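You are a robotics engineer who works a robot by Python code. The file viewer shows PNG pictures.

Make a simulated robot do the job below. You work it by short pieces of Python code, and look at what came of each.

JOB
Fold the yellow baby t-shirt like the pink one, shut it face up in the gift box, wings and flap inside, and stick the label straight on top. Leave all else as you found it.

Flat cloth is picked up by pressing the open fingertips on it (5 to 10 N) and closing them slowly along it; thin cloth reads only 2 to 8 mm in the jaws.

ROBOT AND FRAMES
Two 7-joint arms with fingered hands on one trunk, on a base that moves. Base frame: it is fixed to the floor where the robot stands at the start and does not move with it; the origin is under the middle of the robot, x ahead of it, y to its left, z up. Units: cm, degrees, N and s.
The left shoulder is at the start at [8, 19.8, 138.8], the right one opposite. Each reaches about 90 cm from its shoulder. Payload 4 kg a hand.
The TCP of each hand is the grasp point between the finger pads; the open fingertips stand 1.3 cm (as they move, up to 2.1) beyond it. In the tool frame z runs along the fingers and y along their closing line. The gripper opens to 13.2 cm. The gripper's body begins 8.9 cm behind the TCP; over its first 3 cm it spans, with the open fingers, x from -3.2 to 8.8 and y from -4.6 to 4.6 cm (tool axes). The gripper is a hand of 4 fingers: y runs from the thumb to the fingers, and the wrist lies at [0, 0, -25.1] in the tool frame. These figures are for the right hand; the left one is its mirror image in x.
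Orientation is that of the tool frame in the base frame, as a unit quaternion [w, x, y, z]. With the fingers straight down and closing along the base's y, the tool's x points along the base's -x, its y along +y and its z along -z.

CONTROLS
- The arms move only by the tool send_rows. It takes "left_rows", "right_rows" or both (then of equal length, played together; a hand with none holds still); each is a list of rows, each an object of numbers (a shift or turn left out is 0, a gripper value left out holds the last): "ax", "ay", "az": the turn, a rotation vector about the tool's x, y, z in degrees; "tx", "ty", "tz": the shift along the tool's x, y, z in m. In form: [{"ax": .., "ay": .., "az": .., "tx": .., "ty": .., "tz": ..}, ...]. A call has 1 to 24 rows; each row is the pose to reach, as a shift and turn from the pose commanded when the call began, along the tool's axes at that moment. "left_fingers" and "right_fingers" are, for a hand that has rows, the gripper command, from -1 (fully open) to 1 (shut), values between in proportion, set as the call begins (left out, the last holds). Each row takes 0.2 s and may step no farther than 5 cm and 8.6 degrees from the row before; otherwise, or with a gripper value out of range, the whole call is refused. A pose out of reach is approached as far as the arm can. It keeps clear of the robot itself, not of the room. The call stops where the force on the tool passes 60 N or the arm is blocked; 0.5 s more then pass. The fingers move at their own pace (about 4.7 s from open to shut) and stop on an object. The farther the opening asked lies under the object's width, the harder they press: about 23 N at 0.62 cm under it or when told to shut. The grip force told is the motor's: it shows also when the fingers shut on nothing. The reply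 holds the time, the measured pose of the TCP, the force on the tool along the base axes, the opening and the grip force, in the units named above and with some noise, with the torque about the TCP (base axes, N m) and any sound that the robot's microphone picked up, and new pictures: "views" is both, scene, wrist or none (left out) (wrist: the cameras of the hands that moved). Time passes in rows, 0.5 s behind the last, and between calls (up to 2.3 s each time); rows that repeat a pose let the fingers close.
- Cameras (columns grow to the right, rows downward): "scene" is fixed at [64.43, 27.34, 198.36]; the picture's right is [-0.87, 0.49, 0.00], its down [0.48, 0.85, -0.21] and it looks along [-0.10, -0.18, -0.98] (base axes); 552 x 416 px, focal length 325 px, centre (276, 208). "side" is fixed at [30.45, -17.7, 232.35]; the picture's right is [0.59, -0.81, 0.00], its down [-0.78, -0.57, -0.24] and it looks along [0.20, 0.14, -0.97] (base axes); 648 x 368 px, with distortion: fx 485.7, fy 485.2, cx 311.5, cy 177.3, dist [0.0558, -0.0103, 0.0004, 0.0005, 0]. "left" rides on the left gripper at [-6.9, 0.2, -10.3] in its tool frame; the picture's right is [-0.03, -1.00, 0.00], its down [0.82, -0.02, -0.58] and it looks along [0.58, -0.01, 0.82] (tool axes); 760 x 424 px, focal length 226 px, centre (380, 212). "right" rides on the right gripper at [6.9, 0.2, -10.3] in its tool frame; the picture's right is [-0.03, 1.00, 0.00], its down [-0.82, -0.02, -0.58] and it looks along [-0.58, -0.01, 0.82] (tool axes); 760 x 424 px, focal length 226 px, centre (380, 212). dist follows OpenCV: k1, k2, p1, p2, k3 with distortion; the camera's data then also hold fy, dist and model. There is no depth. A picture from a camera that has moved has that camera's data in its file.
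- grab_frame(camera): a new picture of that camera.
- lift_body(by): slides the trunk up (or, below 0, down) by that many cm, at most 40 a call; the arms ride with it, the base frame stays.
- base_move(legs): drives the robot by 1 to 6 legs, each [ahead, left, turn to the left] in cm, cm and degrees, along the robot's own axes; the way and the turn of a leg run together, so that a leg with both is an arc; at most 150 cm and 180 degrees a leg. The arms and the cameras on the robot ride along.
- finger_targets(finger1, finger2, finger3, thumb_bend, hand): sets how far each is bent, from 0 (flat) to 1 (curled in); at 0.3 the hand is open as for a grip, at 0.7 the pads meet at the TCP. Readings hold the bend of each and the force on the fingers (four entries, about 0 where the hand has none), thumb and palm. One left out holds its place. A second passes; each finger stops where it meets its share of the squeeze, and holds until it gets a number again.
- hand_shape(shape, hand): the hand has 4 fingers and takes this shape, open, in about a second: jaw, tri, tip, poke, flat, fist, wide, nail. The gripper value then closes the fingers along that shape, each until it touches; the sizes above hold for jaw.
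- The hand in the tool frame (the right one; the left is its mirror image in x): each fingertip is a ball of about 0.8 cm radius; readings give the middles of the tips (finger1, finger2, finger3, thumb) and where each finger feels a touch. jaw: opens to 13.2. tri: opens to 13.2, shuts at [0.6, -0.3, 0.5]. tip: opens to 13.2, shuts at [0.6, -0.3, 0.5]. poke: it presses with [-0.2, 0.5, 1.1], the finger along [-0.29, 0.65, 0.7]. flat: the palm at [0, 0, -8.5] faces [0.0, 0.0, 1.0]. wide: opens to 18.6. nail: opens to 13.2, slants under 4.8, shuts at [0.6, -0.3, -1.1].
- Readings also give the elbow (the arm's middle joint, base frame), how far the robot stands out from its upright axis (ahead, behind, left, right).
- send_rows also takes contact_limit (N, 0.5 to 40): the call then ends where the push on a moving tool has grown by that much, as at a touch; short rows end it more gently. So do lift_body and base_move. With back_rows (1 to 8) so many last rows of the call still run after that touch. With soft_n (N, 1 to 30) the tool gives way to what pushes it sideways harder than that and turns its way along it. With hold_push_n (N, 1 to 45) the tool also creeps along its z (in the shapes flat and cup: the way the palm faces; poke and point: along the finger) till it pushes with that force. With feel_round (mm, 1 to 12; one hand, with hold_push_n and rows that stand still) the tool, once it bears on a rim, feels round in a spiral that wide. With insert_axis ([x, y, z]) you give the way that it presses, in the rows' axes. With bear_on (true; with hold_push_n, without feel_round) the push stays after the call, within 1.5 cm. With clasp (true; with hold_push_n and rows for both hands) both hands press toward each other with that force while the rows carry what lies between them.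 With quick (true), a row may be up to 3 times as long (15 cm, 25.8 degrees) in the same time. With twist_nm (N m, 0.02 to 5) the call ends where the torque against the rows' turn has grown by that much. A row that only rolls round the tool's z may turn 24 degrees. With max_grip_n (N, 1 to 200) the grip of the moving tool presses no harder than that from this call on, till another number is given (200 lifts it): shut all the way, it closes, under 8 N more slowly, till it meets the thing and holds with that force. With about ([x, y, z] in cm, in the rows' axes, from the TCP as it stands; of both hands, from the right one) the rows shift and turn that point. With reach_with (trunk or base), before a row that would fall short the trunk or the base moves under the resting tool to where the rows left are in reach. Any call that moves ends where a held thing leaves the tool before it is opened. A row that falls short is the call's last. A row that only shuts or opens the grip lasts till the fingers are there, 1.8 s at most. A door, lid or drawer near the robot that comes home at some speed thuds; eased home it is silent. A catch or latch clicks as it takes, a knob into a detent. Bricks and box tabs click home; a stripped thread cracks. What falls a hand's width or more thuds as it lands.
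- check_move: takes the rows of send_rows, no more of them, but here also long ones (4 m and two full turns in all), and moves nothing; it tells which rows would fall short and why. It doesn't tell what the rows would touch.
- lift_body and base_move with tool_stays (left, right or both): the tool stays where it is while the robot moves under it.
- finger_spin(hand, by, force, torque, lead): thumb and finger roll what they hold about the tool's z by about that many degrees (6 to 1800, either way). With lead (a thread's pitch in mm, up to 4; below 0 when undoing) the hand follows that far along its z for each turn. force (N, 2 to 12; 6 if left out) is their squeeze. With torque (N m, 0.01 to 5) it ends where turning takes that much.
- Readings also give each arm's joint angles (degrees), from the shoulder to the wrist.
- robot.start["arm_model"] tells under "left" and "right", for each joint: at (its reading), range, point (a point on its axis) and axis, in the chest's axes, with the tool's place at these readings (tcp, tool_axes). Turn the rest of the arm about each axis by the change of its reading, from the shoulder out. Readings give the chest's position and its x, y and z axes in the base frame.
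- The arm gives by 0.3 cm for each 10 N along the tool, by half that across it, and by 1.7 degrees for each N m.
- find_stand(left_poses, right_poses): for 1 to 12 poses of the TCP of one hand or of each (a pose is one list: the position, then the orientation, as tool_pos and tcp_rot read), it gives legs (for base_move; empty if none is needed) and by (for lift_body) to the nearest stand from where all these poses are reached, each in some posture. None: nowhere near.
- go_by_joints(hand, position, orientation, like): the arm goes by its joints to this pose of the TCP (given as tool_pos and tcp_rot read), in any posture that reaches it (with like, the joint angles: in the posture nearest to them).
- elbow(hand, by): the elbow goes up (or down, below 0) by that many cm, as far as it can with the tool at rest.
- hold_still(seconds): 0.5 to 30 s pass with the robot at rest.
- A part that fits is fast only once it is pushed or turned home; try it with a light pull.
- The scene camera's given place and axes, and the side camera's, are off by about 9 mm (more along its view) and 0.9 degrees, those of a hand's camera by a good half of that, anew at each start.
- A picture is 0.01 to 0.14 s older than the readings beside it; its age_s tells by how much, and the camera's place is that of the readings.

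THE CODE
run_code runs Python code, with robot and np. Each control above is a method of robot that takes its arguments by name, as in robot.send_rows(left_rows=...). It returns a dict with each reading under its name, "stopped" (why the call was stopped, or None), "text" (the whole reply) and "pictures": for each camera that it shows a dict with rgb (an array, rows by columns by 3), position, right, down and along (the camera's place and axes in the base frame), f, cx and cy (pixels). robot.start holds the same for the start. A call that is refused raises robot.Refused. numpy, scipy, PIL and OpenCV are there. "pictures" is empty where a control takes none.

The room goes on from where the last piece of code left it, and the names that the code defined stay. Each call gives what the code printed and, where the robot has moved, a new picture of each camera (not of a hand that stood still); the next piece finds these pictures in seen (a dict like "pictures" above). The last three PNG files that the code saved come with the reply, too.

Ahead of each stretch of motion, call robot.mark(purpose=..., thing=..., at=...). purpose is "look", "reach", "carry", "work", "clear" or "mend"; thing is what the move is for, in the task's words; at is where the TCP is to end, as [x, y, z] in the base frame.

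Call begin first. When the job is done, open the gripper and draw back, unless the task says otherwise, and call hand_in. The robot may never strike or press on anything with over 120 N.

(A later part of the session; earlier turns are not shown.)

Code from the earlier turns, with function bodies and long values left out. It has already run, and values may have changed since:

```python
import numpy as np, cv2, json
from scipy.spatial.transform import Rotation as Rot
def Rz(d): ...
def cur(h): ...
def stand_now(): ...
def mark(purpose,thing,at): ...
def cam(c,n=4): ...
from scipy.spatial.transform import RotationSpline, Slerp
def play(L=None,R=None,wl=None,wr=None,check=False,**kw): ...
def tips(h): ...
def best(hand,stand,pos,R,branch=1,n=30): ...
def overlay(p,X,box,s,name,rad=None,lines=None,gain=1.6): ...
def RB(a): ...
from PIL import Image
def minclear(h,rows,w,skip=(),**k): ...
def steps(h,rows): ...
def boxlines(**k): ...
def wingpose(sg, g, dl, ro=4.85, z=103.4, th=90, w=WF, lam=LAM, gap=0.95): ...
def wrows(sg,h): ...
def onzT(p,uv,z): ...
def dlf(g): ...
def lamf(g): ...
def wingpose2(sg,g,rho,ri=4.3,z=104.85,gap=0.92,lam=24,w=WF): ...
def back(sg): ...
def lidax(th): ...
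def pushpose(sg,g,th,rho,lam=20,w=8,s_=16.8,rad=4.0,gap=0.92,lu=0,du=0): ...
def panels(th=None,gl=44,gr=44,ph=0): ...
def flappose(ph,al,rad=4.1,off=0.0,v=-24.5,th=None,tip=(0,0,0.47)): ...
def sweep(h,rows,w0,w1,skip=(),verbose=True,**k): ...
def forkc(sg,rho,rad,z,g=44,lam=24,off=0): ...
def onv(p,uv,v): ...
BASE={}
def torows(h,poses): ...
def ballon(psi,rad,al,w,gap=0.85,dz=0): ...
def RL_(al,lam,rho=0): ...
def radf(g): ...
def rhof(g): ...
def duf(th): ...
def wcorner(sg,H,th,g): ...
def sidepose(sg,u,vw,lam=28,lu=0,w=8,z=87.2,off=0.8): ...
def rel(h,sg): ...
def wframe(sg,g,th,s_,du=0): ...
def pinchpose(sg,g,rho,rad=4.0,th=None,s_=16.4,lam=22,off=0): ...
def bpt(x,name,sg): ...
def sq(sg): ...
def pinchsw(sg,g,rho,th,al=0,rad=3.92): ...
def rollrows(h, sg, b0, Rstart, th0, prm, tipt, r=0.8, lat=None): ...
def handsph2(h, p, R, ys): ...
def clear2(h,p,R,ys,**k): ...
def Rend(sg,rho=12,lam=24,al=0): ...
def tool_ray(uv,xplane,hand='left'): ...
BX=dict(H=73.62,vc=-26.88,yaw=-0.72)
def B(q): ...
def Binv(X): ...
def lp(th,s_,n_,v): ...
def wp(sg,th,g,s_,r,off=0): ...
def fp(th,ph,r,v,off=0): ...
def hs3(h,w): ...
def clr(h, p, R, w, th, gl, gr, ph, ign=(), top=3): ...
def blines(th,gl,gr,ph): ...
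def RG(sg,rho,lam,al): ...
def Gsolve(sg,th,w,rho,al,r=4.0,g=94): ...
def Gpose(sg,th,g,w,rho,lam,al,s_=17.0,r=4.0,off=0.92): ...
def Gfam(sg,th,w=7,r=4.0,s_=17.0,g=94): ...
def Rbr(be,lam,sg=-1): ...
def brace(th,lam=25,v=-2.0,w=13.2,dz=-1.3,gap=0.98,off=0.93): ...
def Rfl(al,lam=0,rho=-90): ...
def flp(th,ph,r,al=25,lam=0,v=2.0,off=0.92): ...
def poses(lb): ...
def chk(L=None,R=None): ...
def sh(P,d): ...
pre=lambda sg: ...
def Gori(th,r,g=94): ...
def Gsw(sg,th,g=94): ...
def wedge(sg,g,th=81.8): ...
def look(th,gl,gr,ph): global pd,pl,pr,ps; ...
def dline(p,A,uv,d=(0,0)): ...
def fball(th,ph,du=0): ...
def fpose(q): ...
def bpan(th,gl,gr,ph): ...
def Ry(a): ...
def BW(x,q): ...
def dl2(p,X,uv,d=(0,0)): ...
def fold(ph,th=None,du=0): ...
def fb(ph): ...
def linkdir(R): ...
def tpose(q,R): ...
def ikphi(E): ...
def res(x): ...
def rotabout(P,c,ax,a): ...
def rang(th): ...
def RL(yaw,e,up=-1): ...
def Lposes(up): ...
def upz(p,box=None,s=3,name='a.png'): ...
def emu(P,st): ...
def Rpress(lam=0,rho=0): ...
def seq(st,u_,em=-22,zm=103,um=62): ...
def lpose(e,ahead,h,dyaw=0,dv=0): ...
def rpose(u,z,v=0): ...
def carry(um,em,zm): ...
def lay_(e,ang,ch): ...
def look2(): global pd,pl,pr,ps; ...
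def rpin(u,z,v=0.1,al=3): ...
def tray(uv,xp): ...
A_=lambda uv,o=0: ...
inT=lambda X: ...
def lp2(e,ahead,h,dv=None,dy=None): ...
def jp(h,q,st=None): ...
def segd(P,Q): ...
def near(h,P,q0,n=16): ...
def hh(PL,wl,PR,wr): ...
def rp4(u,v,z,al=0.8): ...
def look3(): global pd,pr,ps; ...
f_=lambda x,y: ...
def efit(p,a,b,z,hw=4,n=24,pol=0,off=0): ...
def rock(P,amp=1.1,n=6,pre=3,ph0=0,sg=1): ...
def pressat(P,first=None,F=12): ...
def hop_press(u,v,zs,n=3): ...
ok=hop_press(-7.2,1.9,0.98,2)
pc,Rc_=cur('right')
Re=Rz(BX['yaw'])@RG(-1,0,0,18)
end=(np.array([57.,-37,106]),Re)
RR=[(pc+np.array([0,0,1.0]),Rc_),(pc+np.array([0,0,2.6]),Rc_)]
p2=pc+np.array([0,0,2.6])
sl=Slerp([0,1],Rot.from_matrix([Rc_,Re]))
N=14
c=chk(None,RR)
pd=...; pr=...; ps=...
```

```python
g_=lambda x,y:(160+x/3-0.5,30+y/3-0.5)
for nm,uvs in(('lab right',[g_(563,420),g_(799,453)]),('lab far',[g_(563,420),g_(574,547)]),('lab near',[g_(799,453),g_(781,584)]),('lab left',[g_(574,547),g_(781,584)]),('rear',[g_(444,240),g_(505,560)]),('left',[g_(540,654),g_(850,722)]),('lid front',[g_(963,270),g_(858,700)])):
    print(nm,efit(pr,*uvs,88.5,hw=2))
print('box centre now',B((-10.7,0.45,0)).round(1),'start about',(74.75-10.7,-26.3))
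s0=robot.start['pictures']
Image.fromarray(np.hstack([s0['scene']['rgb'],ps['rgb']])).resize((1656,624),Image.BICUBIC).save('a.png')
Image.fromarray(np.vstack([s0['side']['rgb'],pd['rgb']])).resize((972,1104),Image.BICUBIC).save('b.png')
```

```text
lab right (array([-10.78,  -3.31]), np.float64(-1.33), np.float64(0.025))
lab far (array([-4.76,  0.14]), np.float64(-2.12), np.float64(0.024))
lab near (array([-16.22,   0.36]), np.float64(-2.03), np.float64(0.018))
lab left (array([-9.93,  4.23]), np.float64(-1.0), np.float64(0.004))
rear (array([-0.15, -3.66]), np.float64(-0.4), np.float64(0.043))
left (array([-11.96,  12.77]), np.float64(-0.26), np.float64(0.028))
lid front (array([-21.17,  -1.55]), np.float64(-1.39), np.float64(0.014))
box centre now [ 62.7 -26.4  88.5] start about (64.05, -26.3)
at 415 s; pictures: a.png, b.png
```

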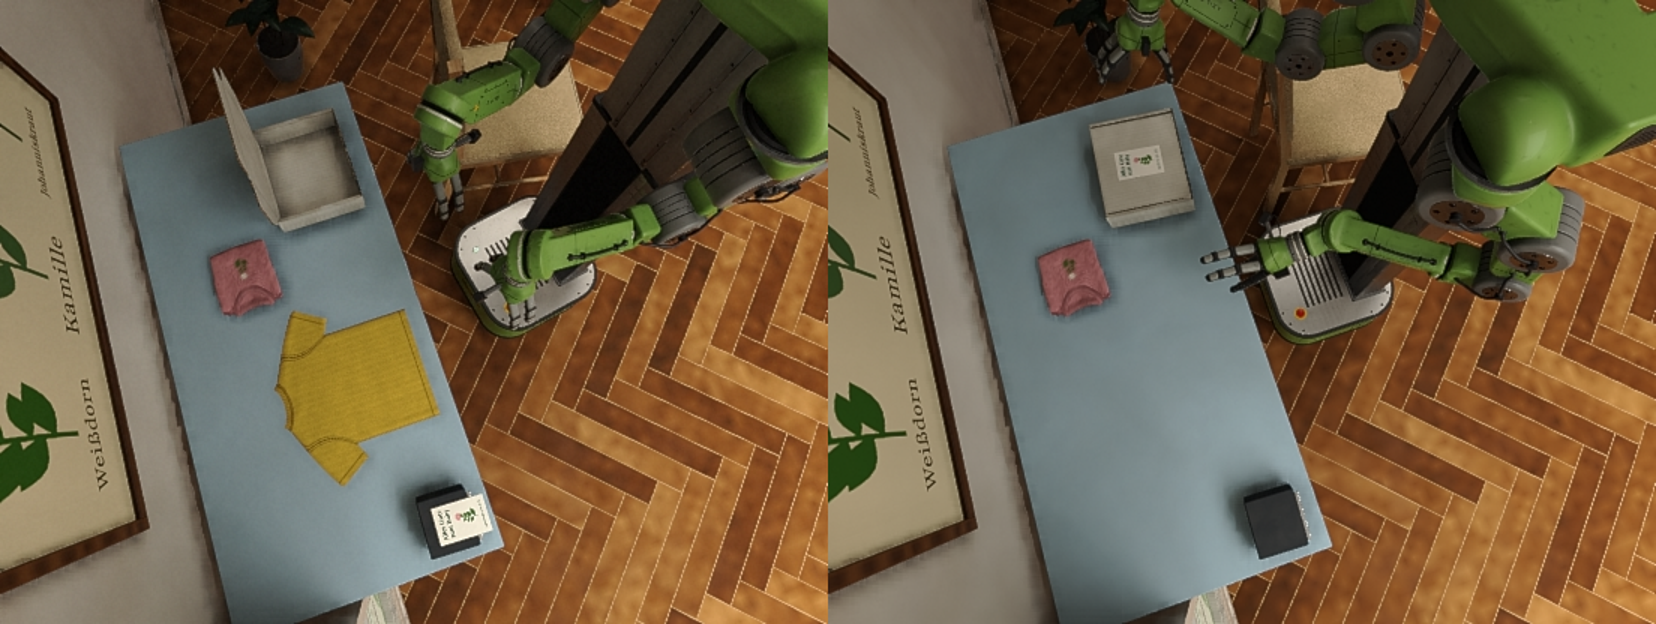

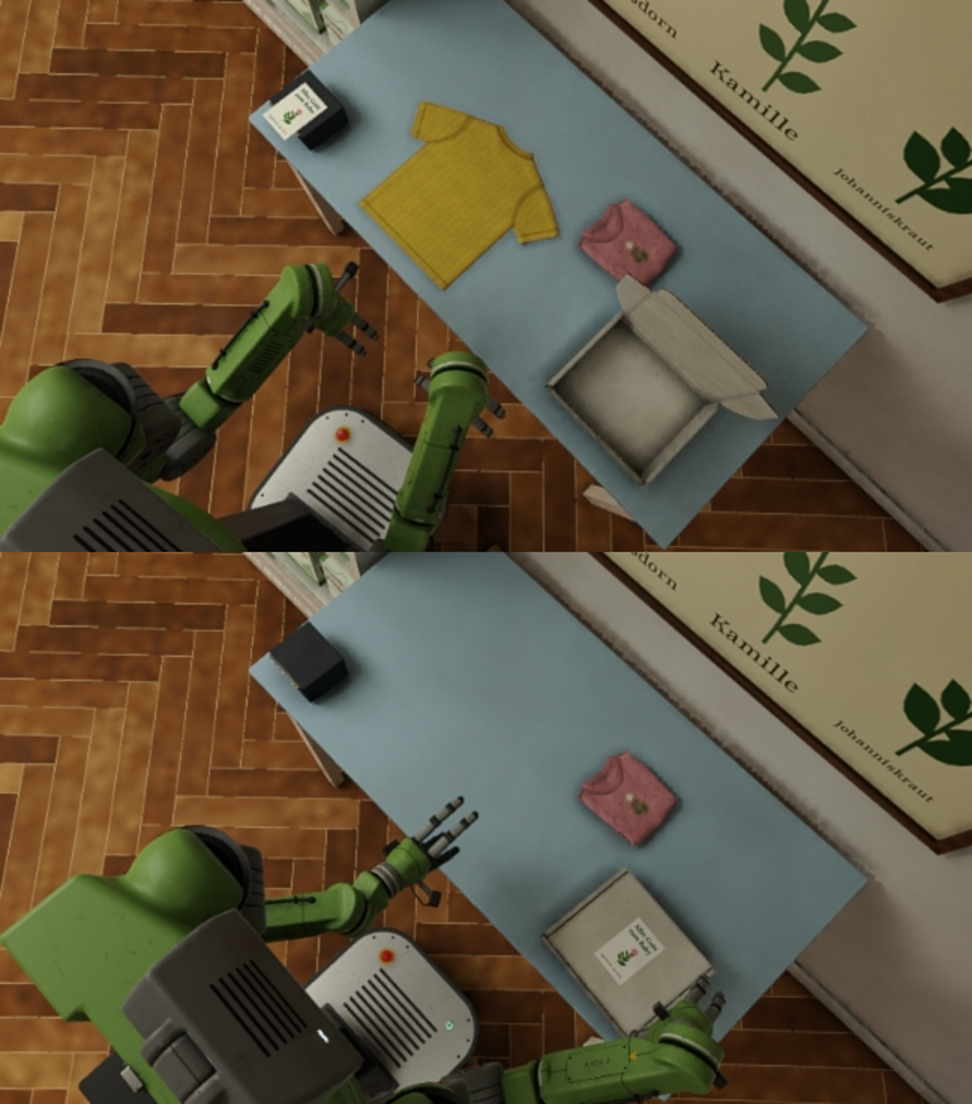

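Request:
hand_in()

```text
Handed in.
```

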